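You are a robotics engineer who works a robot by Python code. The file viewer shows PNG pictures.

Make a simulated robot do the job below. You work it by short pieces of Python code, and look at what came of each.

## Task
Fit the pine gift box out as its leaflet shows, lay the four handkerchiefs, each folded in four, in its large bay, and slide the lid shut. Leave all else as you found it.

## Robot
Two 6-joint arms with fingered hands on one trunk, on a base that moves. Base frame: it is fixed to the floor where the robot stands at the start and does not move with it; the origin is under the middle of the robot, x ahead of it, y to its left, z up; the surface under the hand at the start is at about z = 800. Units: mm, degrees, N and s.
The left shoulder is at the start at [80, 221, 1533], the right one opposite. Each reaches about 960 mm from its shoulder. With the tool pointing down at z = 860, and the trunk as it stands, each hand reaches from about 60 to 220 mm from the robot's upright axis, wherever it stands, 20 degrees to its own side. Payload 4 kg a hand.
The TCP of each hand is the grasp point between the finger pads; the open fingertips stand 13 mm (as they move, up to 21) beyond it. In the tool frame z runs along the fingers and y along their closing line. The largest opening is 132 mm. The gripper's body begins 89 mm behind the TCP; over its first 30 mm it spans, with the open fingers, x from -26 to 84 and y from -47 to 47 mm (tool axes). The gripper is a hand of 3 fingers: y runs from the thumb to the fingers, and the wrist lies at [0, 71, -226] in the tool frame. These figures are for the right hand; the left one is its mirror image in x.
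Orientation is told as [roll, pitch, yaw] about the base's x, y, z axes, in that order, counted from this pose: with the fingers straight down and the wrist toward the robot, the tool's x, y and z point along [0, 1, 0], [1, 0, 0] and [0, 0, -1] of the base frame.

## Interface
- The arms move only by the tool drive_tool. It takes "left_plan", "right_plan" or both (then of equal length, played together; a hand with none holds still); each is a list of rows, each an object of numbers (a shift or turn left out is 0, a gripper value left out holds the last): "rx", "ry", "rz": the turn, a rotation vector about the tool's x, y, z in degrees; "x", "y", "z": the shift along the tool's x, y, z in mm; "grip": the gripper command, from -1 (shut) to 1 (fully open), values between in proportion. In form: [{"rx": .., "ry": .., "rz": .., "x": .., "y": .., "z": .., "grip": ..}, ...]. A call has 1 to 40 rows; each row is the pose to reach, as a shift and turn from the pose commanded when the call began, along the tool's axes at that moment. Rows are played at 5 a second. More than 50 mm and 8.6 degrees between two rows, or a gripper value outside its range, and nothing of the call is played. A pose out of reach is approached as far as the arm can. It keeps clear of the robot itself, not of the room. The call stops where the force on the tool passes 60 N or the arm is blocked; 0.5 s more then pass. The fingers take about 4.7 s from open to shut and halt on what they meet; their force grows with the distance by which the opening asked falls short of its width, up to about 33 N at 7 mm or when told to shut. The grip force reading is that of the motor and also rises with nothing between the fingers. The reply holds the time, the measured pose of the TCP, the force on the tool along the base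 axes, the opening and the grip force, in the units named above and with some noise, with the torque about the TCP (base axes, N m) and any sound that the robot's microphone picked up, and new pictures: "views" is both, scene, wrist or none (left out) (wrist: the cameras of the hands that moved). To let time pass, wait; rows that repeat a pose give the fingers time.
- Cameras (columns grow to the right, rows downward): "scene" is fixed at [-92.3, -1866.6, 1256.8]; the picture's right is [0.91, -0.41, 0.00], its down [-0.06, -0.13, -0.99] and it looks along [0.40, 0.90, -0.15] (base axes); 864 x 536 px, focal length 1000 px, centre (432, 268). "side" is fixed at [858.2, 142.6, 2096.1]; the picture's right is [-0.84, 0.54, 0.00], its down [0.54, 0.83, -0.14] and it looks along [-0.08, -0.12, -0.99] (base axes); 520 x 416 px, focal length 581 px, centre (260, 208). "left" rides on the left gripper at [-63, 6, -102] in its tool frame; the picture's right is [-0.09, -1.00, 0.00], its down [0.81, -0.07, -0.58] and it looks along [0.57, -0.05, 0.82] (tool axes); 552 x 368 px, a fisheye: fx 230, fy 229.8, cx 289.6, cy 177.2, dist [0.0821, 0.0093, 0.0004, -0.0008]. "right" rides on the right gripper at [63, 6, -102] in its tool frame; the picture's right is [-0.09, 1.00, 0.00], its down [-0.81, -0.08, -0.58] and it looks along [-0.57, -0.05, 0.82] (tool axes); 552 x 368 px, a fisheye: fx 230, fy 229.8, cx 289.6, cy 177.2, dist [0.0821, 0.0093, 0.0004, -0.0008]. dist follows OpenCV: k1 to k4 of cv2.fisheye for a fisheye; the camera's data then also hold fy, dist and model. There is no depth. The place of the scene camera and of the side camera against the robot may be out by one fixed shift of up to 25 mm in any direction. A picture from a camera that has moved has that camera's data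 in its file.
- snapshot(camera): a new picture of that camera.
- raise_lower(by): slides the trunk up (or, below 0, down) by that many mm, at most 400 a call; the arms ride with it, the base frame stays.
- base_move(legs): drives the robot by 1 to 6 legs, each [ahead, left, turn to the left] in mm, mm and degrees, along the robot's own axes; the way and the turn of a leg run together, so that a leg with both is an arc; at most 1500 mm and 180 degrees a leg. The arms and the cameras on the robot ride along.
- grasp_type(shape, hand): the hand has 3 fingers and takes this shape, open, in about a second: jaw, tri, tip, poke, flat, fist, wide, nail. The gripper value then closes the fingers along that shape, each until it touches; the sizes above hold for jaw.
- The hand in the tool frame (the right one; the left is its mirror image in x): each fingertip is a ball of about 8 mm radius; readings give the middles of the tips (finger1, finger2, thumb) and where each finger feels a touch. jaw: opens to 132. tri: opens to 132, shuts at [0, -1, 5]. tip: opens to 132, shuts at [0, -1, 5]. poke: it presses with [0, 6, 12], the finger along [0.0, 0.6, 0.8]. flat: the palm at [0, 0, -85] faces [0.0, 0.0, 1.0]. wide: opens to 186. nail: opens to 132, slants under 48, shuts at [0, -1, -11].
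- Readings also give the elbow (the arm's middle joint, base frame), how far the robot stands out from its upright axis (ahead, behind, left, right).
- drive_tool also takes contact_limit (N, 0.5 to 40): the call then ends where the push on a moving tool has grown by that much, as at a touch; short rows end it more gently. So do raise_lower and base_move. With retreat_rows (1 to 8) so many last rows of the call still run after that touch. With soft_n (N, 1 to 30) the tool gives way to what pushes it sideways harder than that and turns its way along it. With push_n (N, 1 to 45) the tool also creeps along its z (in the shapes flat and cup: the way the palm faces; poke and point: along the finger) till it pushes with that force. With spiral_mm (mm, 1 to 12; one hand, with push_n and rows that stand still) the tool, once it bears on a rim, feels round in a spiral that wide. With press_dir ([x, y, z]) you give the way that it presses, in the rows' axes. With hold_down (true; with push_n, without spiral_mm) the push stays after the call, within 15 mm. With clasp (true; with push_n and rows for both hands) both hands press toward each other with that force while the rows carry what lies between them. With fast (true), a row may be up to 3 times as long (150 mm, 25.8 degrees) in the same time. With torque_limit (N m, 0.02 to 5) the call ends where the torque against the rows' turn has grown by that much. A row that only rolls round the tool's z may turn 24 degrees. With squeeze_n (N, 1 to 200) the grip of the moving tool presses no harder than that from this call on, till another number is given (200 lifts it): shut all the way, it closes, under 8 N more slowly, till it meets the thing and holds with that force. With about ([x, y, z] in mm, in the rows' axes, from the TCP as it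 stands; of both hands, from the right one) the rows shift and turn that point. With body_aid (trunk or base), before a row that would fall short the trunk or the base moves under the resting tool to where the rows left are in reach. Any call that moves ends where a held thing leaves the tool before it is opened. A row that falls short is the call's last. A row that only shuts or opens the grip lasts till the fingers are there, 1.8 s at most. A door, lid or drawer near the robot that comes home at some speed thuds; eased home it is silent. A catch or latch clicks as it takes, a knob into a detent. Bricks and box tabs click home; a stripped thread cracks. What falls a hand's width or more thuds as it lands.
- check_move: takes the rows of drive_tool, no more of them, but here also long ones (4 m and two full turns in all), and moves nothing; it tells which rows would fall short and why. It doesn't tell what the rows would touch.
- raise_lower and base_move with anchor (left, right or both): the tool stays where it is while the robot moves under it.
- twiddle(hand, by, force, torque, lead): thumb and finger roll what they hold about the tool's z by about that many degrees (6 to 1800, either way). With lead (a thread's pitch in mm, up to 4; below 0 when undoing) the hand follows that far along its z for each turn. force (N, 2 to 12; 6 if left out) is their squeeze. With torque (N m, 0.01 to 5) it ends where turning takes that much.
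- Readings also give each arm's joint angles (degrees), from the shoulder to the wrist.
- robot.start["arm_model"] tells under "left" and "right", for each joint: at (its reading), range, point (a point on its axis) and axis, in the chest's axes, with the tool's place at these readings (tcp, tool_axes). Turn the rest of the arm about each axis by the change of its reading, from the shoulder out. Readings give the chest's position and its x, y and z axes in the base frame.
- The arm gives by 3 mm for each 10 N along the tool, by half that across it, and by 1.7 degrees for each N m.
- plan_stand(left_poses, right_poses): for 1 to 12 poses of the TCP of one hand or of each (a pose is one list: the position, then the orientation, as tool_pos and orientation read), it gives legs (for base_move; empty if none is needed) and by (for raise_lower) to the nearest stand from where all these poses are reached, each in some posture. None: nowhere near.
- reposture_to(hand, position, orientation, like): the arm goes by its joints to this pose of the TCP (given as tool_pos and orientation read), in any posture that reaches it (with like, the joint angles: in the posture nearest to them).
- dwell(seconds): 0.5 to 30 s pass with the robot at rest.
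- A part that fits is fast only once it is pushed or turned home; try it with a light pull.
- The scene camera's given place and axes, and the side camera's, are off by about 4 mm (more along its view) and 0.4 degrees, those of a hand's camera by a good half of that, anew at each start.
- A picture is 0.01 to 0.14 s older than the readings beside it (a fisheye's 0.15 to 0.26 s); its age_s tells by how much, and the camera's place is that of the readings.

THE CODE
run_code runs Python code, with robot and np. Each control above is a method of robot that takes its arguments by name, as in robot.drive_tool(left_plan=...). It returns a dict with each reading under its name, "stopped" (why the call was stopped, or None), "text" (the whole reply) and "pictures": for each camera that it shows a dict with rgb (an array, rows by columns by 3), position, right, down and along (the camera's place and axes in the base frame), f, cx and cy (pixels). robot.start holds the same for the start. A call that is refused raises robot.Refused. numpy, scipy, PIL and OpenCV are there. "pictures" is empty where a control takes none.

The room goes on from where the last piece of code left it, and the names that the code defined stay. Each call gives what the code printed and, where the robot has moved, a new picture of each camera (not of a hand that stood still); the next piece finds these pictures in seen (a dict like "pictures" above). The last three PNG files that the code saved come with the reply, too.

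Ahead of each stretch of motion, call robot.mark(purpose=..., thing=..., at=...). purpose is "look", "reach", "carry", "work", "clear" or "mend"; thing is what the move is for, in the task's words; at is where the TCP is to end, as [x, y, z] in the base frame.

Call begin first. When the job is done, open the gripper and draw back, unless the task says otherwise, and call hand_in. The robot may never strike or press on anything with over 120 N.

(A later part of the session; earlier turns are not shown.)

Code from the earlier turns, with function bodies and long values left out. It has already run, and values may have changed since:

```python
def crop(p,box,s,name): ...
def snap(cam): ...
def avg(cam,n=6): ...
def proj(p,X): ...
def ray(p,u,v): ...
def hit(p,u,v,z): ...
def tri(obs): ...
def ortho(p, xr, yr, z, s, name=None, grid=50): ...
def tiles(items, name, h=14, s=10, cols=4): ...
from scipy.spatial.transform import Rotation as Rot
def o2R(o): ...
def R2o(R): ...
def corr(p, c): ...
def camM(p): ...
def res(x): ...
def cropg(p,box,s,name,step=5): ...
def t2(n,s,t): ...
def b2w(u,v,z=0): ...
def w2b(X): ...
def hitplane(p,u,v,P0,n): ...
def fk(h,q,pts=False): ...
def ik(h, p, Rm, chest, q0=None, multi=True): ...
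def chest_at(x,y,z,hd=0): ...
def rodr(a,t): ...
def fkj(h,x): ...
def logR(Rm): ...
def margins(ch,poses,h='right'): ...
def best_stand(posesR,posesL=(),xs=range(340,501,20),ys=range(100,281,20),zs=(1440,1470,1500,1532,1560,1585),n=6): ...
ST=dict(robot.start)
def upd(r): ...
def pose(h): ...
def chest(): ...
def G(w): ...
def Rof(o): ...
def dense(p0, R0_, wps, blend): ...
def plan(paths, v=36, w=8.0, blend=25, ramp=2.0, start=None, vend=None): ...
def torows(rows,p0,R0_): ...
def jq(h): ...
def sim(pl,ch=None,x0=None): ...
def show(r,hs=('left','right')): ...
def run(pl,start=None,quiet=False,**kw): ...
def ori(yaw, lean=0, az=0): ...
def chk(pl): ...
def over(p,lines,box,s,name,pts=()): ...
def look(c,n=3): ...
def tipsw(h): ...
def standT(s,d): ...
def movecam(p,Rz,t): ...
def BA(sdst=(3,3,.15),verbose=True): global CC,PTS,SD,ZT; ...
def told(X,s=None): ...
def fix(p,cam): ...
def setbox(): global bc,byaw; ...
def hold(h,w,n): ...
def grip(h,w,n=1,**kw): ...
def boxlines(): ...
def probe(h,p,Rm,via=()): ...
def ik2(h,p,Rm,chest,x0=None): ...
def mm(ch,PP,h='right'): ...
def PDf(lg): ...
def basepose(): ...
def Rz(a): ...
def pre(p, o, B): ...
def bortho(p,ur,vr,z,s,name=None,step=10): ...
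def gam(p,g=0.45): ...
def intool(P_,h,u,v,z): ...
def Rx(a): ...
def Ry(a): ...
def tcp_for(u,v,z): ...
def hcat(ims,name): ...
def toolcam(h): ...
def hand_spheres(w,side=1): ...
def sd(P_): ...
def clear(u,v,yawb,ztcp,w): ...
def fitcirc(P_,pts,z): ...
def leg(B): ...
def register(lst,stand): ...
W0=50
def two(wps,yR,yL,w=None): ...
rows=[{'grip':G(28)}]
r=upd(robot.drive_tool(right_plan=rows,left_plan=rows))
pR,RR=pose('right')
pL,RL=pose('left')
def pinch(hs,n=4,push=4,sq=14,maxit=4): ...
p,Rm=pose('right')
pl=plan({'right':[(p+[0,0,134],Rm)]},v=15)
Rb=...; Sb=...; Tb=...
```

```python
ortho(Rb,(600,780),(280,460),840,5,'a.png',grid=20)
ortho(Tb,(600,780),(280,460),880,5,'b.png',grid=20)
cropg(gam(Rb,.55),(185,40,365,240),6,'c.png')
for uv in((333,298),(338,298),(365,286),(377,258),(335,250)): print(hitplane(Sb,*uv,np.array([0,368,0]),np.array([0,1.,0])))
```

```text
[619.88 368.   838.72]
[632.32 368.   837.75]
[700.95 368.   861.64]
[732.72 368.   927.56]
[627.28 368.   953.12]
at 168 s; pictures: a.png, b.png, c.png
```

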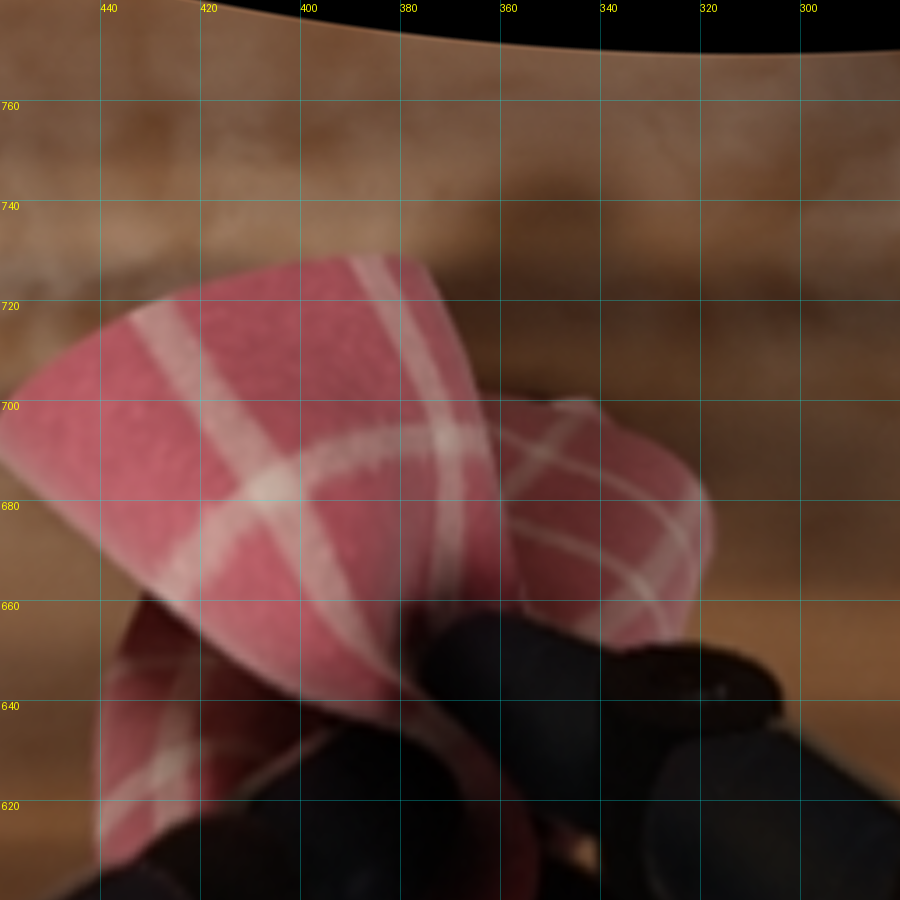

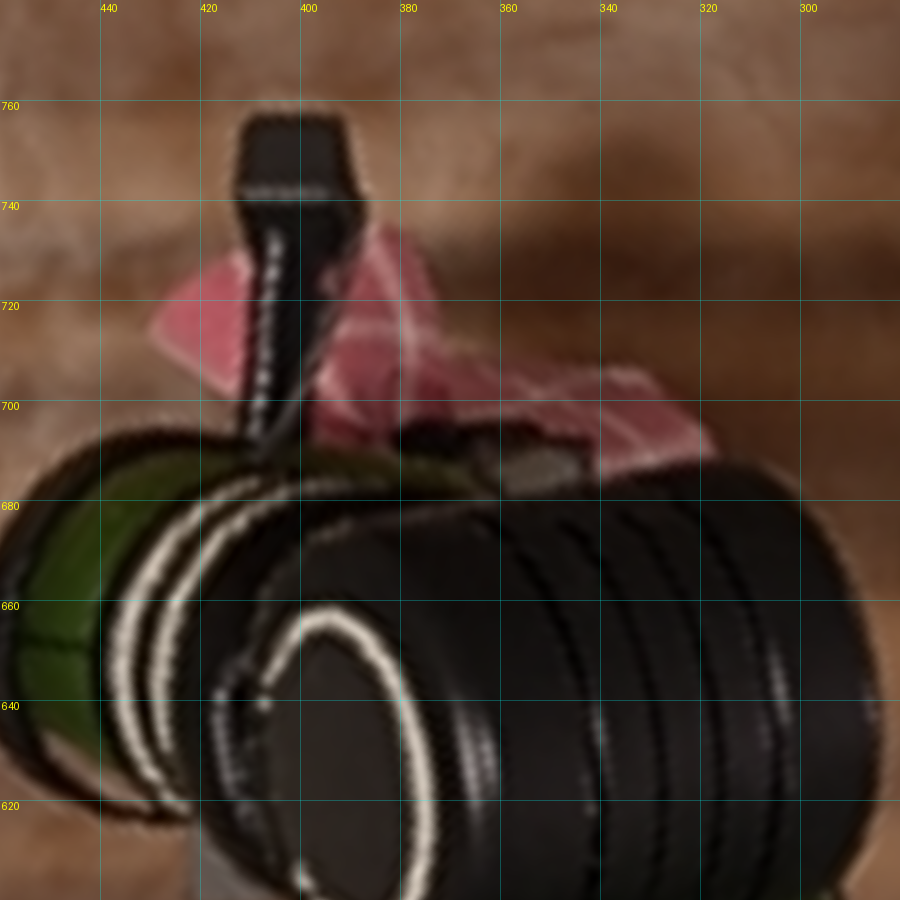

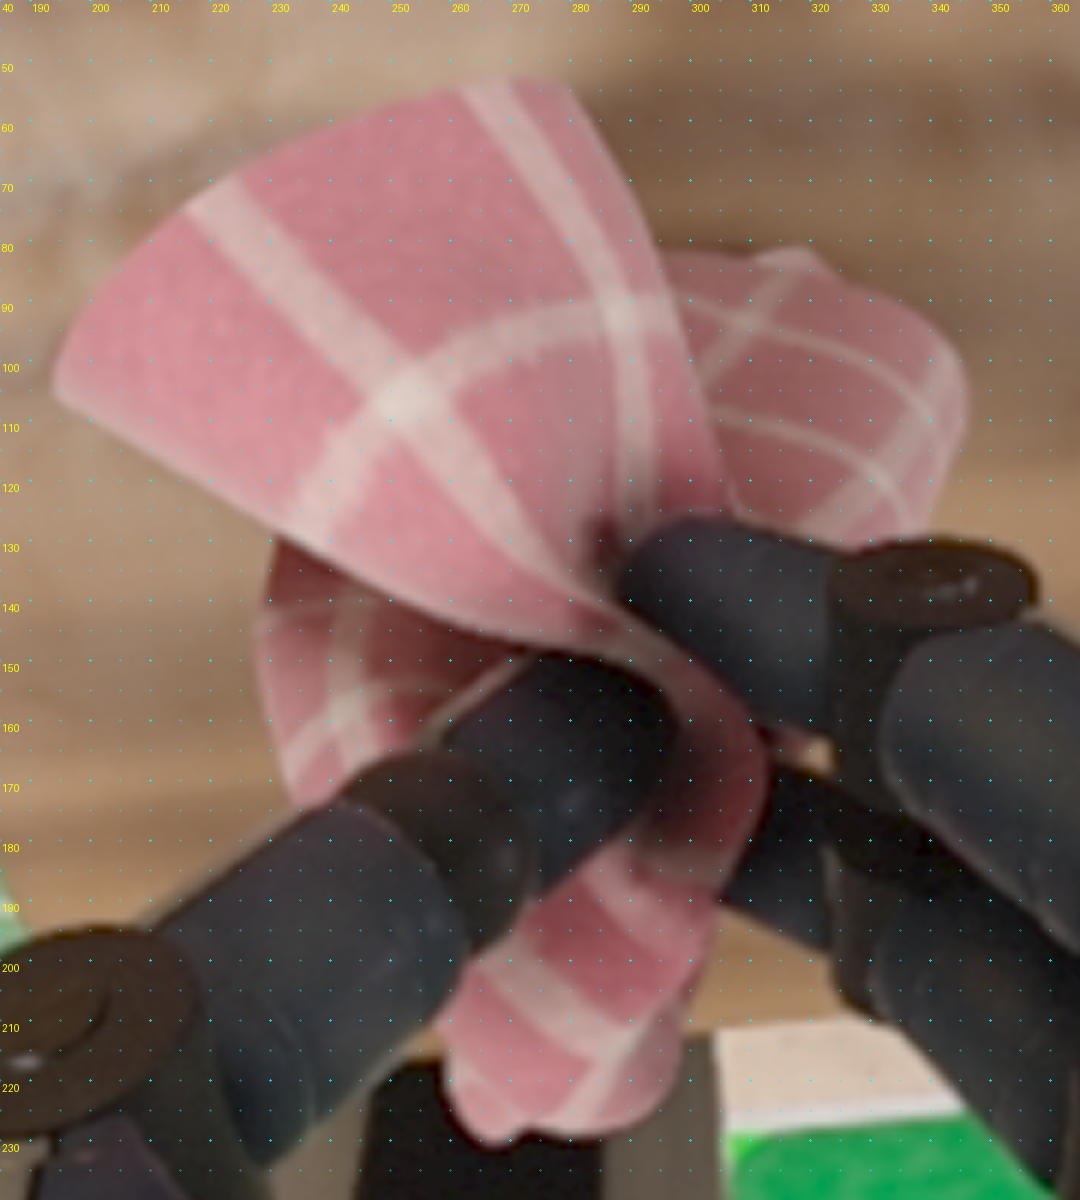

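```python
def pair(c,psi,sep,th,lean=0):
    # both hands at the same yaw; right on the tool +x side, each tilted outward by th; lean: about the line between them (+ = fingers toward tool +y)
    R_=ori(psi)@Rx(-lean); ex=R_[:,0]; c=np.asarray(c,float)
    return (c+ex*sep/2,R_@Ry(-th)),(c-ex*sep/2,R_@Ry(th))
def probe2(seq):
    rr=[(a[0],a[1],None) for a,b in seq]; ll=[(b[0],b[1],None) for a,b in seq]
    t=robot.check_move(right_plan=torows(rr,*pose('right')),left_plan=torows(ll,*pose('left')))['text']
    return ' '.join(l for l in t.split('\n') if 'fingertips' not in l)
a,b=pair([684,368,816],-90,85,8); print(a[0],a[1][:,2],b[0],b[1][:,2])
via=((np.array([760,330,870.]),ori(-90)),(np.array([600,560,850.]),ori(-60)))
for sep,th in((85,0),(85,5),(85,8),(85,12),(85,16),(85,20)):
    a,b=pair([684,368,816],-90,sep,th)
    print(sep,th,round(ik2('right',*a,chest())[1]),round(ik2('left',*b,chest())[1]),probe2([via,pair([684,368,850],-90,170,th),(a,b)]))
```

```text
[726.5 368.  816. ] [-0.14 -0.   -0.99] [641.5 368.  816. ] [ 0.14  0.   -0.99]
85 0 36 -99 left hand would fall short: row 2, 3 (row 2: the arm would meet the other arm; short by 48.0 mm and 7.0 degrees; no clear posture reaches the last pose from here; it does with the base 0.0 mm ahead and -200.0 to the left; it does with the tool turned by [-21.0, -21.0, 0.0] degrees about the base axes; with body_aid the robot looks for a place from which the rows are in reach) right hand would fall short: row 2, 3 (row 2: the arm would meet the other arm; short by 10.0 mm and 0.0 degrees; another posture of the arm reaches the last pose; with body_aid the robot looks for a place from which the rows are in reach)
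85 5 39 -99 left hand would fall short: row 2, 3 (row 2: the arm would meet the other arm; short by 35.0 mm and 5.0 degrees; no clear posture reaches the last pose from here; it does with the base 71.0 mm ahead and -71.0 to the left; it does with the tool turned by [-21.0, -21.0, -2.0] degrees about the base axes; with body_aid the robot looks for a place from which the rows are in reach) right hand would fall short: row 2, 3 (row 2: the arm would meet the other arm; short by 10.0 mm and 1.0 degrees; another posture of the arm reaches the last pose; with body_aid the robot looks for a place from which the rows are in reach)
85 8 40 -99 left hand would fall short: row 2, 3 (row 2: the arm would meet the other arm; short by 11.0 mm and 2.0 degrees; no clear posture reaches the last pose from here; it does with the base 71.0 mm ahead and -71.0 to the left; it does with the tool turned by [-21.0, -21.0, -3.0] degrees about the base axes; with body_aid the robot looks for a place from which the rows are in reach) right hand would fall short: row 3 (row 3: the arm would meet the other arm; short by 49.0 mm and 0.0 degrees; another posture of the arm reaches the last pose; with body_aid the robot looks for a place from which the rows are in reach)
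85 12 38 -99 right hand would fall short: row 3 (row 3: the arm would meet the other arm; short by 8.0 mm and 0.0 degrees; another posture of the arm reaches the last pose; with body_aid the robot looks for a place from which the rows are in reach)
85 16 36 9 every row is in reach
85 20 26 13 every row is in reach
at 168 s; pictures: scene, side
```

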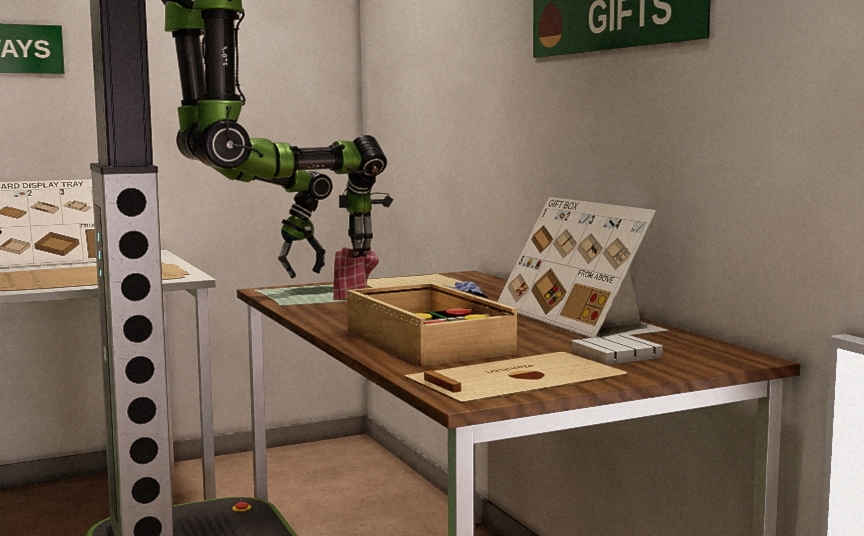

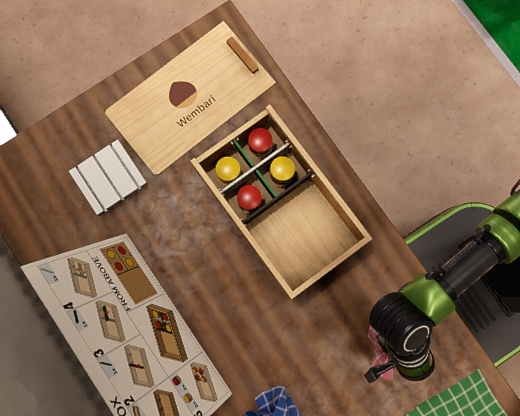

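```python
def tiltR(yaw,ax_dir,th,lean=0,lean_dir=None):
    # body of the hand leans by th toward horizontal direction ax_dir (deg); fingers lean by 'lean' toward lean_dir
    R_=ori(yaw,th,ax_dir+180)
    if lean:
        a=np.radians(lean_dir); R_=Rot.from_rotvec(np.array([np.sin(a),-np.cos(a),0])*np.radians(lean)).as_matrix()@R_
    return R_
def pairO(c,al,sep,thN,thF,far='right',lean=0,ldir=None):
    e=np.array([np.cos(np.radians(al)),np.sin(np.radians(al)),0]); c=np.asarray(c,float); s=1 if far=='right' else -1
    r_=(c+s*e*sep/2,tiltR(al-90,al if s>0 else al+180,thF if s>0 else thN,lean,ldir))
    l_=(c-s*e*sep/2,tiltR(al+90,al+180 if s>0 else al,thN if s>0 else thF,lean,ldir))
    return r_,l_
for far in('right','left'):
  for thN,thF in((12,8),(16,8),(20,8),(16,12),(16,16),(20,12),(24,8),(20,20)):
    a,b=pairO([684,450,816],0,85,thN,thF,far); a0,b0=pairO([684,450,860],0,150,thN,thF,far)
    via=((a0[0]+[0,-120,0],a0[1]),(b0[0]+[0,120,0],b0[1]))
    print(far,thN,thF,round(ik2('right',*a,chest())[1]),round(ik2('left',*b,chest())[1]),probe2([via,(a0,b0),(a,b)])[:150])
```

```text
right 12 8 45 26 every row is in reach
right 16 8 45 25 every row is in reach
right 20 8 45 23 every row is in reach
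right 16 12 39 25 every row is in reach
right 16 16 30 25 every row is in reach
right 20 12 39 23 every row is in reach
right 24 8 45 22 every row is in reach
right 20 20 13 23 every row is in reach
left 12 8 20 36 every row is in reach
left 16 8 19 36 every row is in reach
left 20 8 17 36 every row is in reach
left 16 12 19 28 every row is in reach
left 16 16 19 -99 every row is in reach
left 20 12 17 28 every row is in reach
left 24 8 16 36 every row is in reach
left 20 20 17 -99 left hand would fall short: row 3 (row 3: the arm is stretched; short by 37.0 mm and 0.0 degrees; the last pose is in reach with the trunk moved by -1
at 168 s; pictures: scene, side
```

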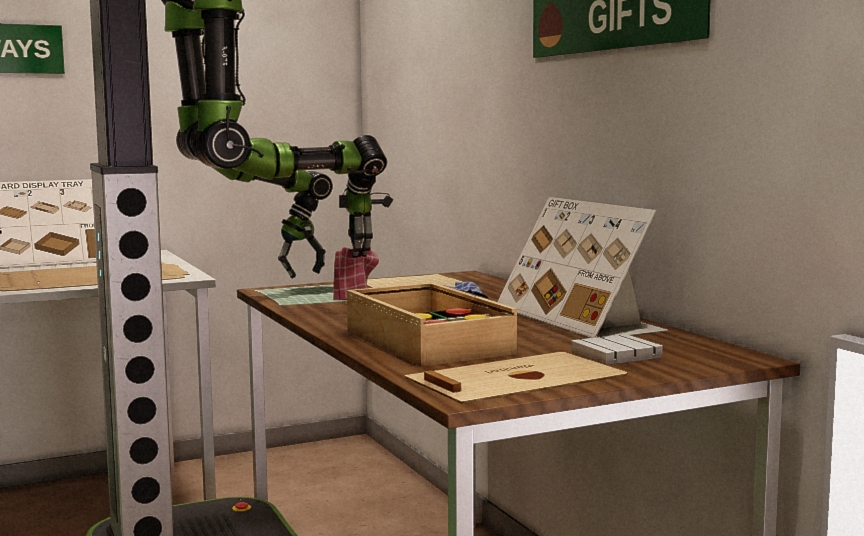

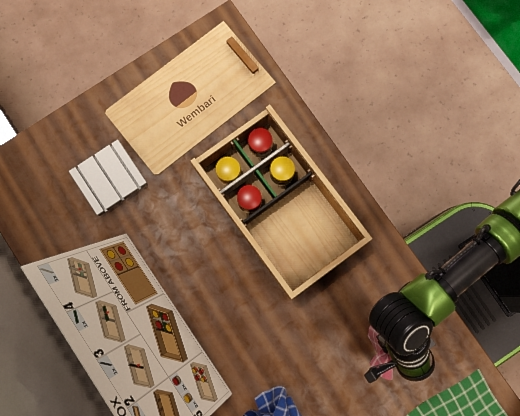

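```python
pR,RR=pose('right'); pL,RL=pose('left')
RLs=ori(0,52,-90)
robot.mark(purpose='mend',thing='pink handkerchief',at=[660,400,862])
pl=plan({'right':[(pR+[0,-40,3],RR),(pR+[0,-78,5],RR)],'left':[((660,600,880),ori(0,30,-80),56),((662,425,872),RLs,56)]},v=30,blend=30)
if chk(pl):
    run(pl)
    Lb=look('left',4); Rb=look('right'); Sb=look('scene'); Tb=look('side')
    cropg(gam(Lb,.7),(160,100,420,368),4,'a.png')
    hcat([cropg(gam(Sb,.7),(325,230,405,310),7,None),ortho(Tb,(600,780),(220,440),880,3.2,None,grid=20)],'b.png')
```

```text
right 14 rows; margins [22, 22, 22, 22, 22, 22, 21, 20, 19, 19, 18, 17, 17, 16] end [  8.  -9. 100.  40. -97.  85.] max dj 1
left 14 rows; margins [6, 5, 3, 2, 2, 1, 2, 3, 5, 7, 10, 13, 15, 16] end [-16.  12.  45.  50. -97. -17.] max dj 6
every row is in reach
t 170.8 stopped: None
  right [683.9, 289.5, 954.2] [-0.2, 0.1, -90.0] F [-0.1, 0.8, -1.4] T [-0.11, 0.0, 0.0] w 0.0 gf 14.0
  left [663.3, 424.6, 872.6] [-51.9, 0.2, 0.0] F [0.9, 0.1, -4.4] T [-0.57, 0.28, -0.08] w 55.7 gf 0.1
   | left joints allow a turn about the tool's z of: [160.0, -170.0]
   | right joints allow a turn about the tool's z of: [80.0, -30.0]
at 171 s; pictures: scene, right, left, side, a.png, b.png
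```

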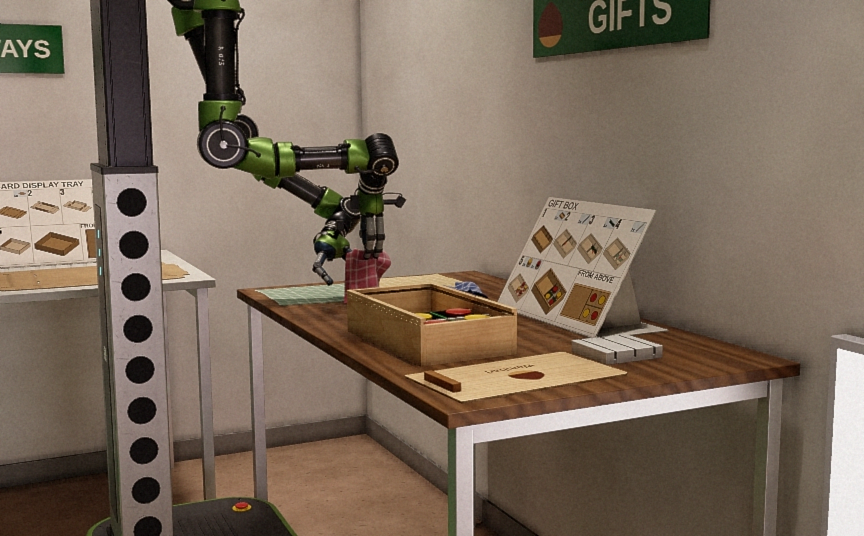

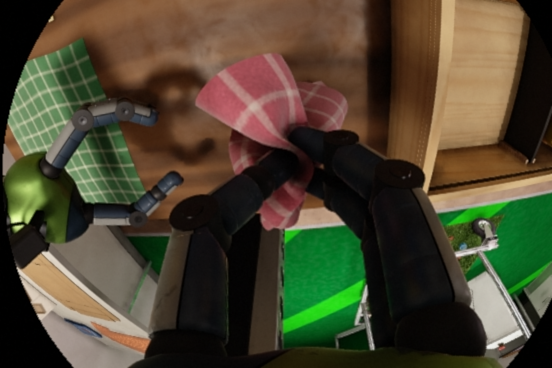

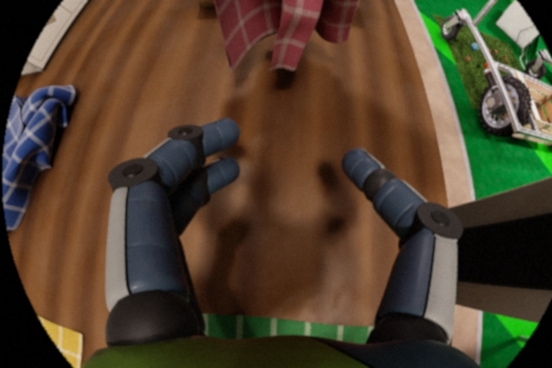

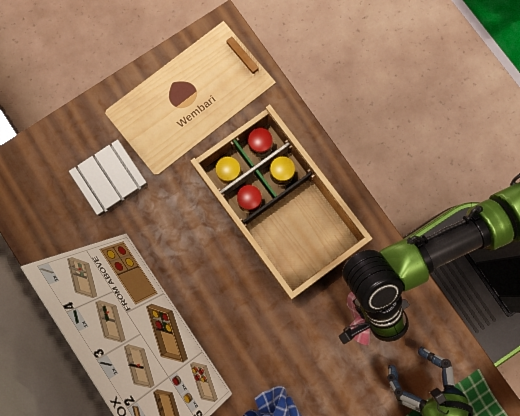

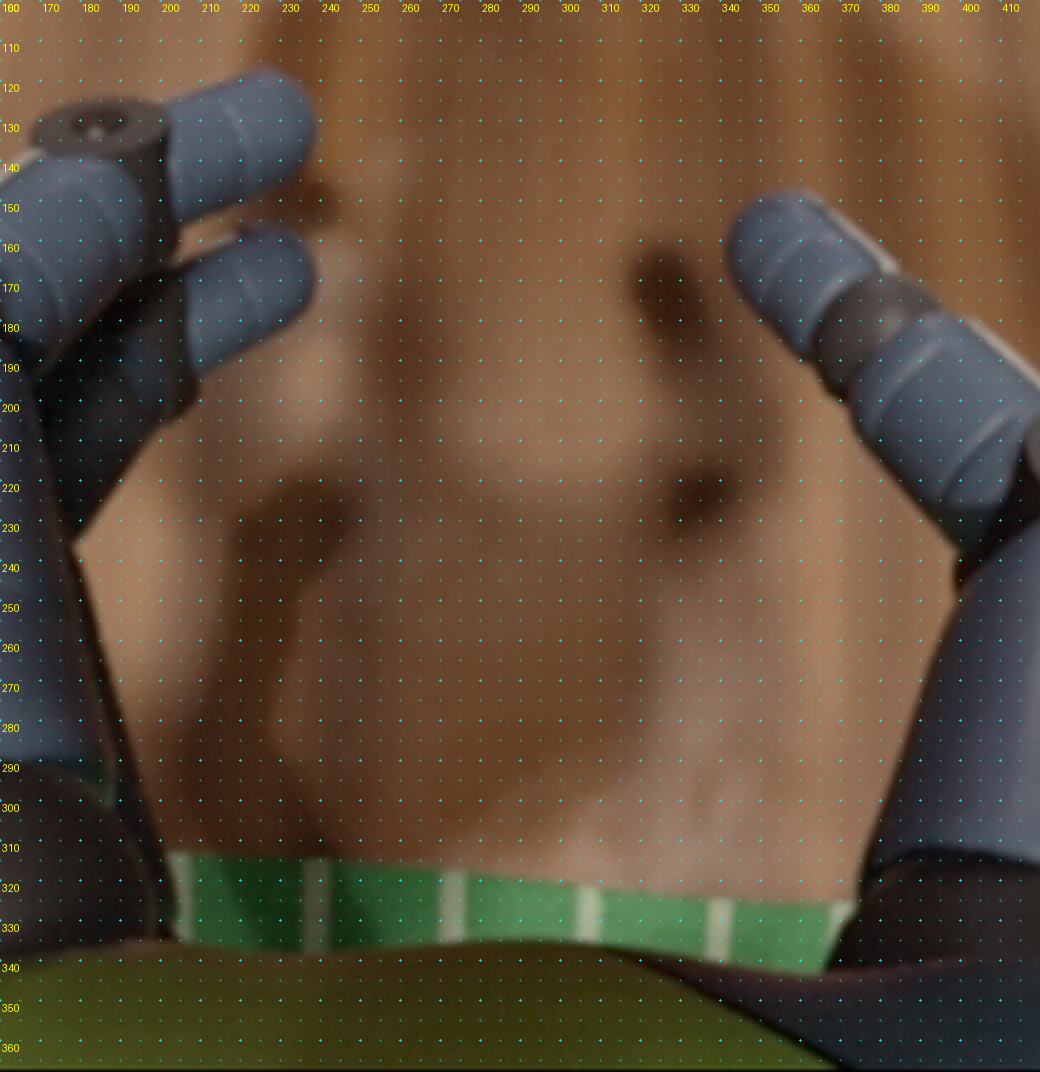

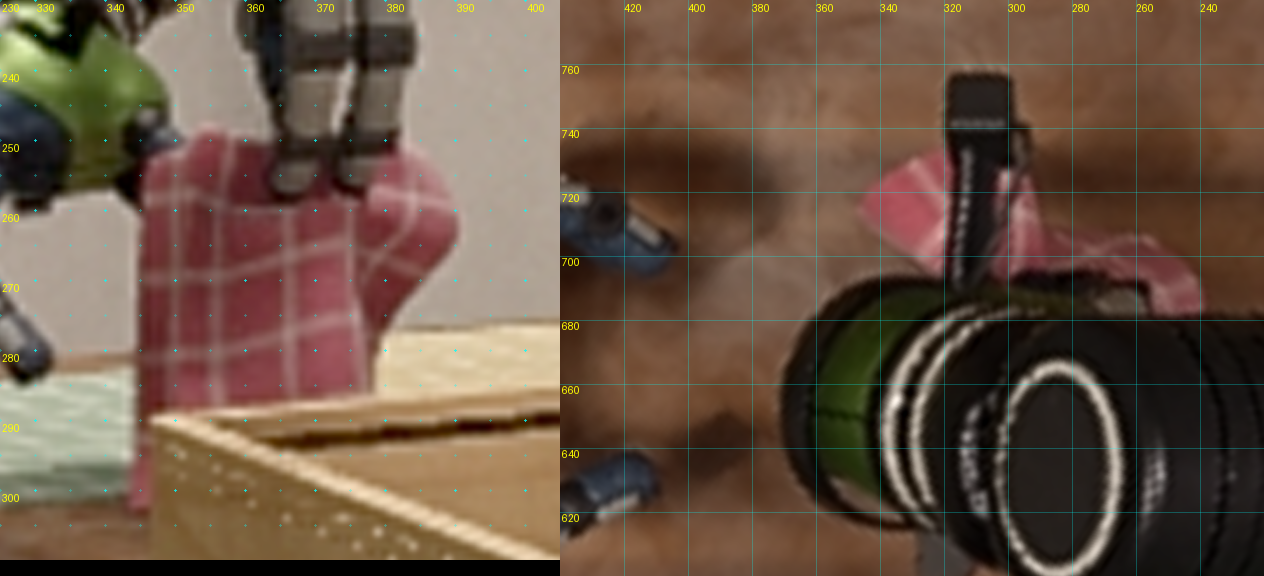

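```python
cropg(gam(Lb,.6),(200,0,370,95),8,'a.png')
ortho(Lb,(600,760),(220,400),835,6,'b.png',grid=20)
for uv in((232,70),(277,35),(272,68),(296,70),(315,28),(345,42)): print(uv,hit(Lb,*uv,835),hit(Lb,*uv,845))
print(tri([(Lb,283,70),(Rb,240,172)]))
```

```text
(232, 70) [714.53 331.06 835.  ] [711.53 340.16 845.  ]
(277, 35) [680.67 282.   835.  ] [679.94 294.37 845.  ]
(272, 68) [681.1  325.98 835.  ] [680.34 335.41 845.  ]
(296, 70) [660.69 325.76 835.  ] [661.29 335.21 845.  ]
(315, 28) [644.4  264.59 835.  ] [646.09 278.13 845.  ]
(345, 42) [614.79 279.74 835.  ] [618.46 292.27 845.  ]
(array([654.  , 350.28, 877.63]), [array([ 28.3, -16.1]), array([-12. , -20.1])])
at 171 s; pictures: a.png, b.png
```

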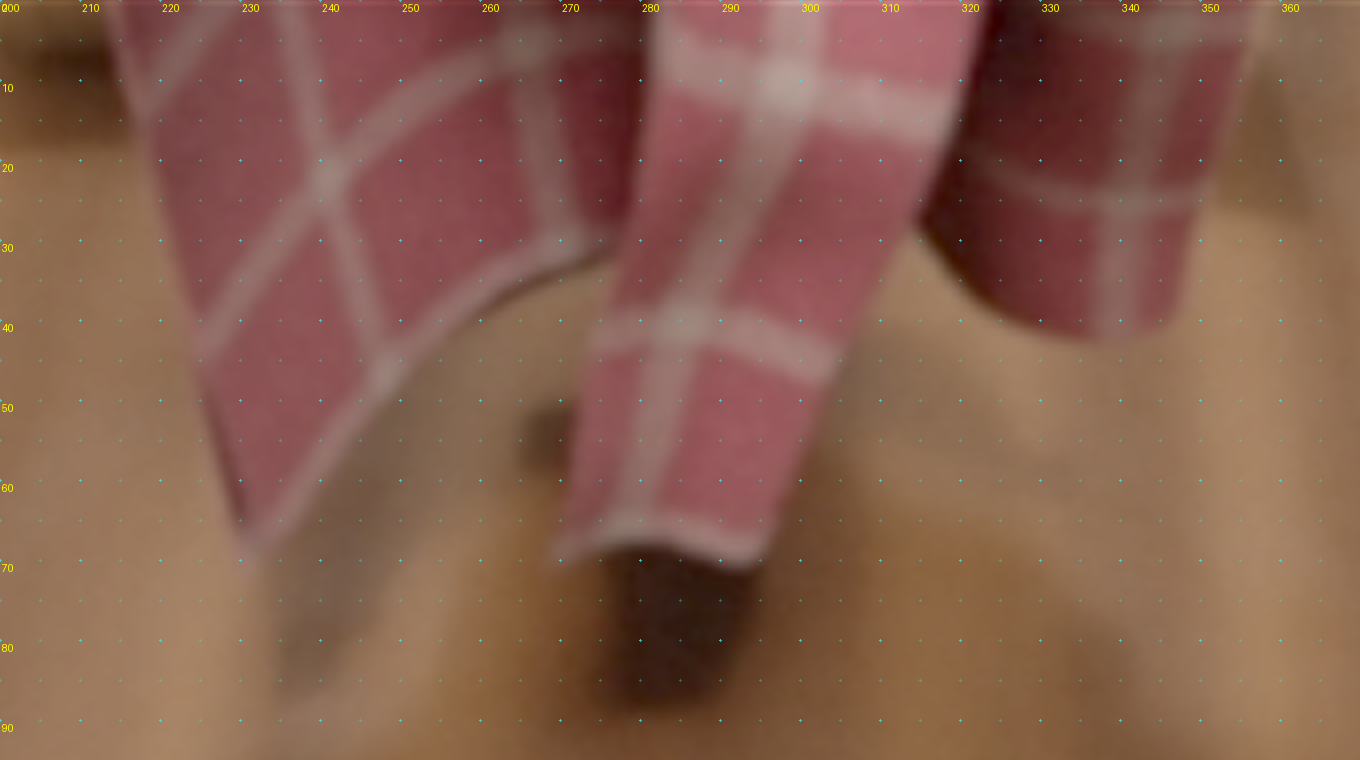

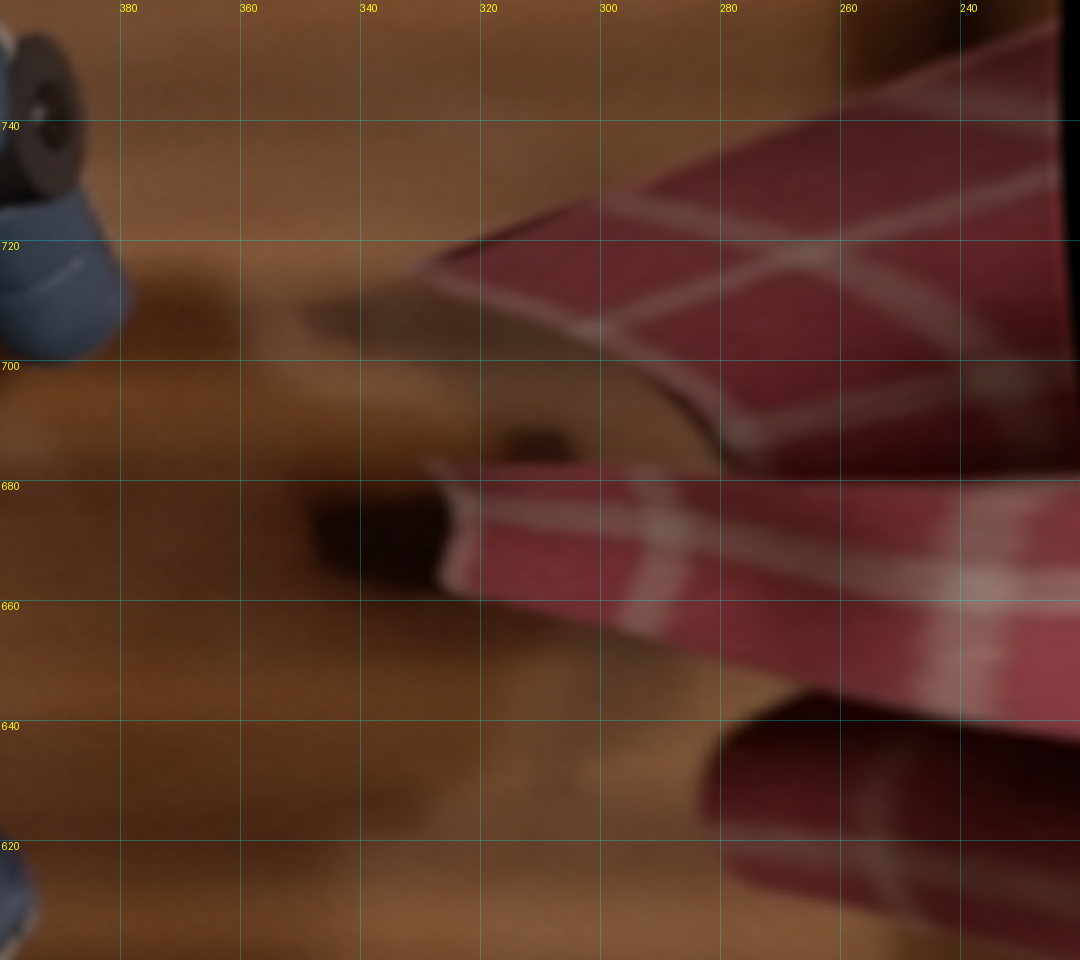

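```python
RLs=ori(0,66,-90)
pl=plan({'left':[((667,360,864),RLs,34),((667,317,860),RLs,34)]},v=[22,12],w=4,blend=10)
if chk(pl):
    run(pl); Lb=look('left',4); Rb=look('right')
    hcat([cropg(gam(Lb,.6),(190,40,400,230),3.6,None),cropg(gam(Rb,.6),(150,60,330,230),3.6,None)],'a.png')
```

```text
left 10 rows; margins [16, 18, 20, -99, -99, -99, -99, -99, -99, -99] end [-26.  21.  26.  64. -89. -30.] max dj 14
left hand would fall short: row 4, 5, 6, 7, 8, 9, 10 (row 4: the arm is stretched; short by 9.0 mm and 2.0 degrees; the last pose is in reach with the trunk moved by -150.0 mm; with body_aid the robot looks for a place from which the rows are in reach)
at 171 s; pictures: scene, side
```

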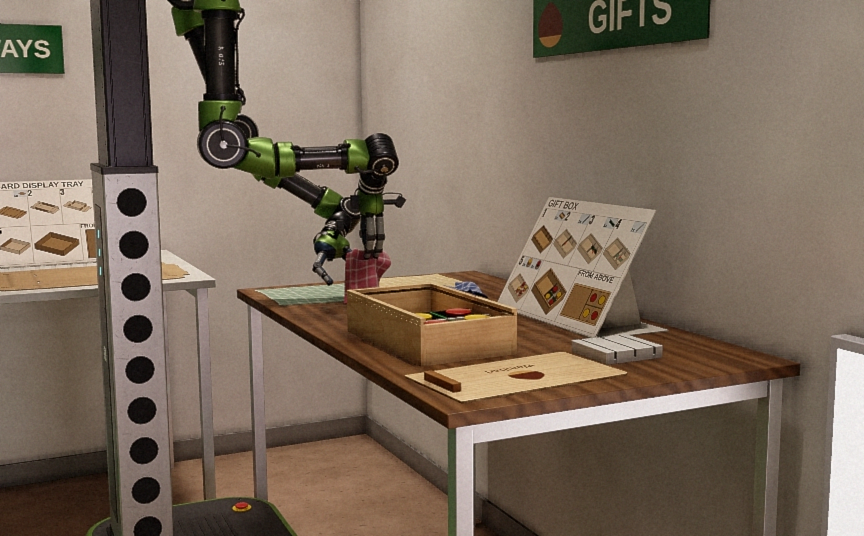

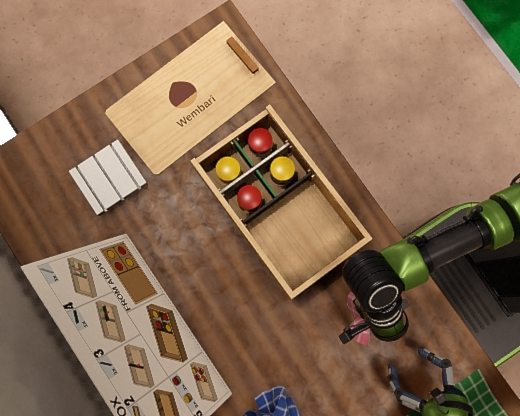

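```python
pR,RR=pose('right')
RLs=ori(12,65,-78)
pl=plan({'left':[((658,365,906),RLs,34),((667,317,903),RLs,34)],'right':[(pR+[0,0,43],RR),(pR+[0,0,43],RR)]},v=[16,10],w=4,blend=[10])
if chk(pl):
    run(pl); Lb=look('left',4); Rb=look('right')
    hcat([cropg(gam(Lb,.6),(190,40,400,230),3.6,None),cropg(gam(Rb,.6),(150,60,330,230),3.6,None)],'a.png')
```

```text
left 12 rows; margins [16, 17, 19, 21, 23, 26, 27, 28, 29, 30, 31, 31] end [-28.  12.  42.  73. -82. -18.] max dj 4
right 12 rows; margins [16, 15, 14, 13, 12, 11, 11, 11, 11, 11, 11, 11] end [   8.   -9.  107.   41. -102.   90.] max dj 2
every row is in reach
t 173.8 stopped: None
  left [666.7, 317.0, 903.2] [-65.3, -0.2, 12.0] F [1.2, -0.8, -4.8] T [-0.65, 0.14, -0.15] w 33.6 gf 0.2
  right [683.3, 290.0, 997.6] [-0.2, 0.1, -90.0] F [1.2, -0.5, -1.2] T [0.12, 0.2, 0.02] w 0.0 gf 13.9
   | left joints allow a turn about the tool's z of: [150.0, -130.0]
   | right joints allow a turn about the tool's z of: [80.0, -20.0]
at 174 s; pictures: scene, right, left, side, a.png
```

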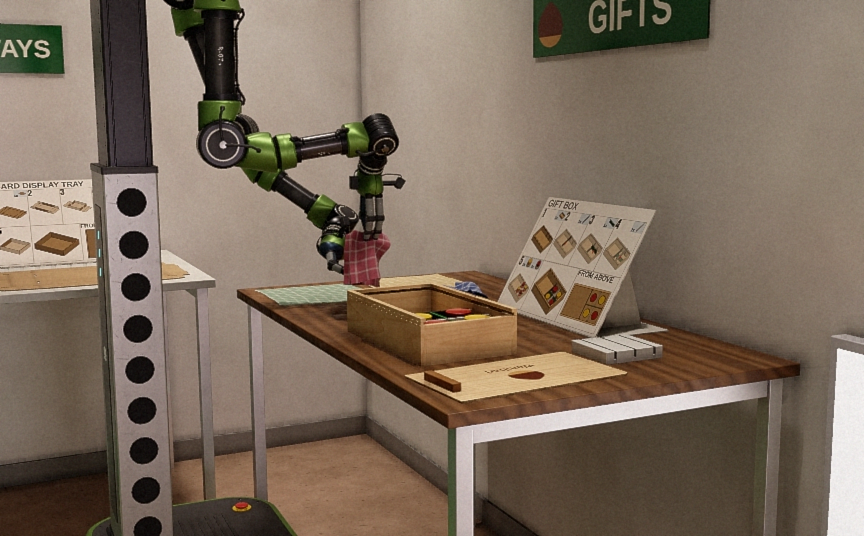

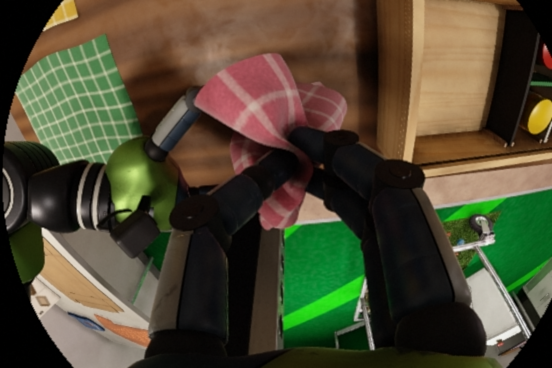

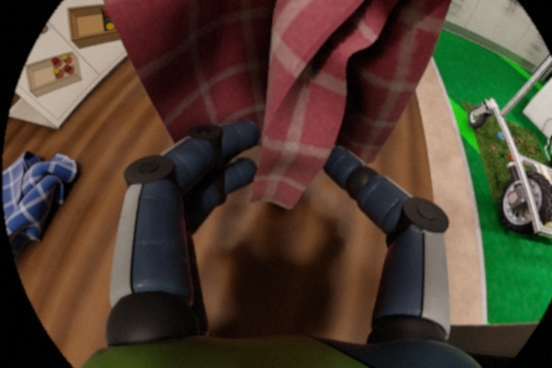

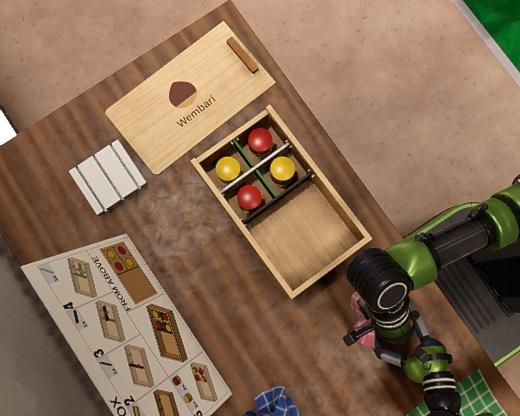

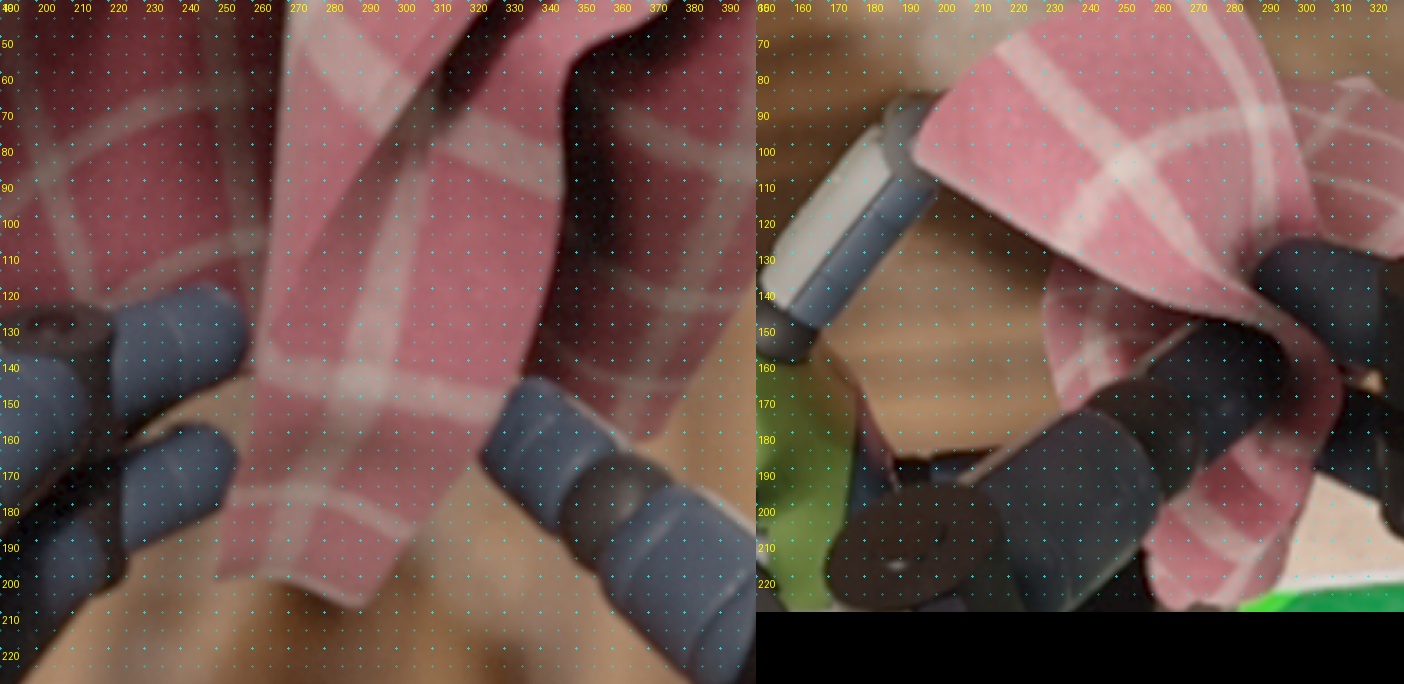

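```python
r=upd(robot.drive_tool(left_plan=[{'z':3,'grip':G(30)},{'z':6,'grip':G(26)},{'z':6,'grip':-1}],squeeze_n=10)); show(r,['left'])
Lb=look('left',4); Rb=look('right')
hcat([cropg(gam(Lb,.6),(190,40,400,230),3.6,None),cropg(gam(Rb,.6),(150,60,330,230),3.6,None)],'a.png')
```

```text
t 176.9 stopped: None
  left [668.2, 311.9, 901.5] [-65.3, -0.2, 12.0] F [1.3, -0.8, -4.3] T [-0.7, 0.13, -0.13] w 0.0 gf 10.2
   | left joints allow a turn about the tool's z of: [150.0, -40.0]
at 179 s; pictures: scene, left, side, a.png
```

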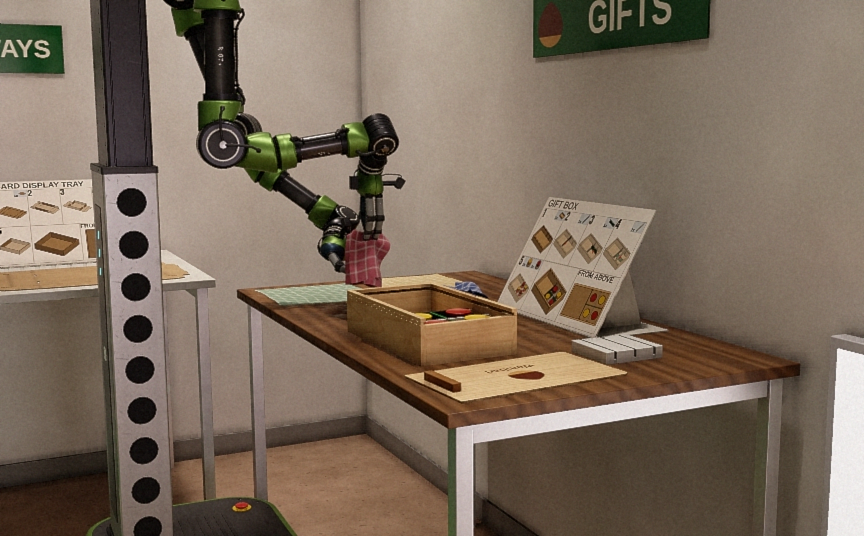

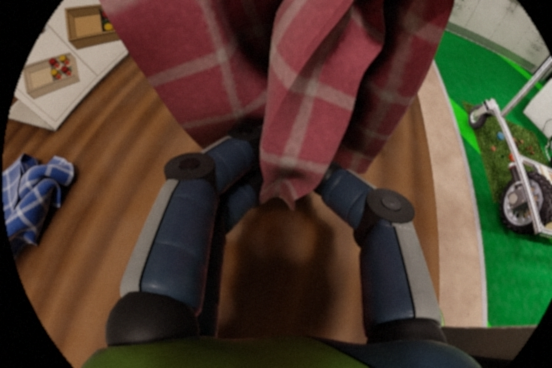

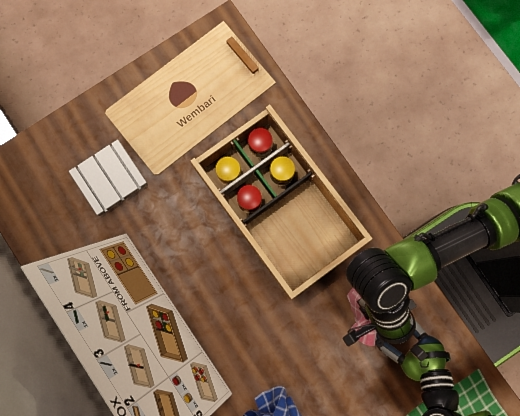

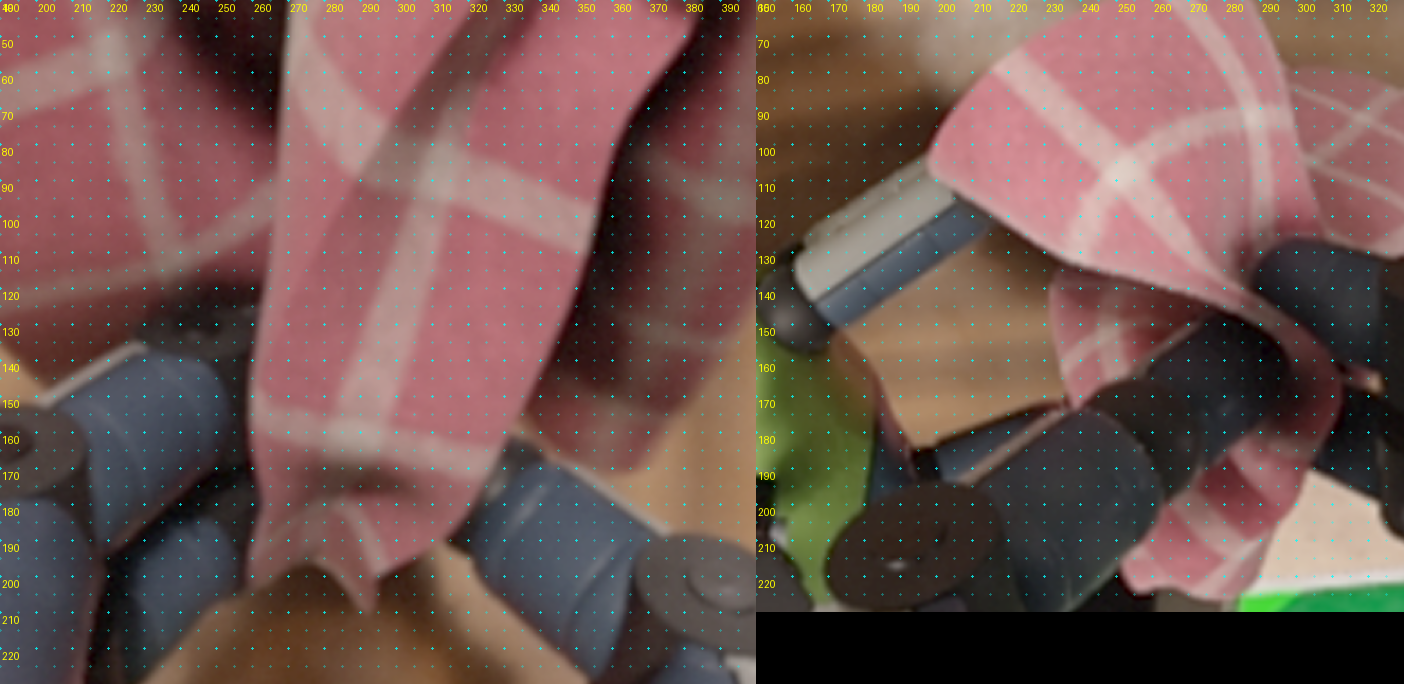

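```python
pR,RR=pose('right')
pl=plan({'left':[((660,350,912),ori(10,62,-80)),((650,380,945),ori(8,55,-82))],'right':[(pR+[0,0,-5],RR),(pR+[0,0,-25],RR)]},v=14,w=4,blend=[15])
if chk(pl):
    run(pl); Lb=look('left',3); Rb=look('right'); Tb=look('side'); Sb=look('scene')
    hcat([cropg(gam(Sb,.7),(325,230,405,310),7,None),ortho(Tb,(600,780),(220,440),940,3.2,None,grid=20)],'b.png')
```

```text
left 9 rows; margins [32, 30, 28, 26, 24, 21, 19, 17, 17] end [-22.   1.  72.  60. -96.   2.] max dj 5
right 9 rows; margins [11, 11, 11, 12, 12, 13, 14, 14, 14] end [  8.  -9. 103.  40. -99.  87.] max dj 1
every row is in reach
t 180.9 stopped: None
  left [649.9, 379.4, 944.7] [-54.9, 0.1, 8.1] F [2.1, -2.0, -5.0] T [-0.63, 0.22, -0.12] w 0.0 gf 9.8
  right [683.6, 290.3, 972.7] [0.1, 0.0, -90.0] F [-0.5, 1.8, -0.3] T [0.05, 0.07, 0.03] w 0.0 gf 14.6
   | left joints allow a turn about the tool's z of: [180.0, -160.0]
   | right joints allow a turn about the tool's z of: [80.0, -20.0]
at 182 s; pictures: scene, right, left, side, b.png
```

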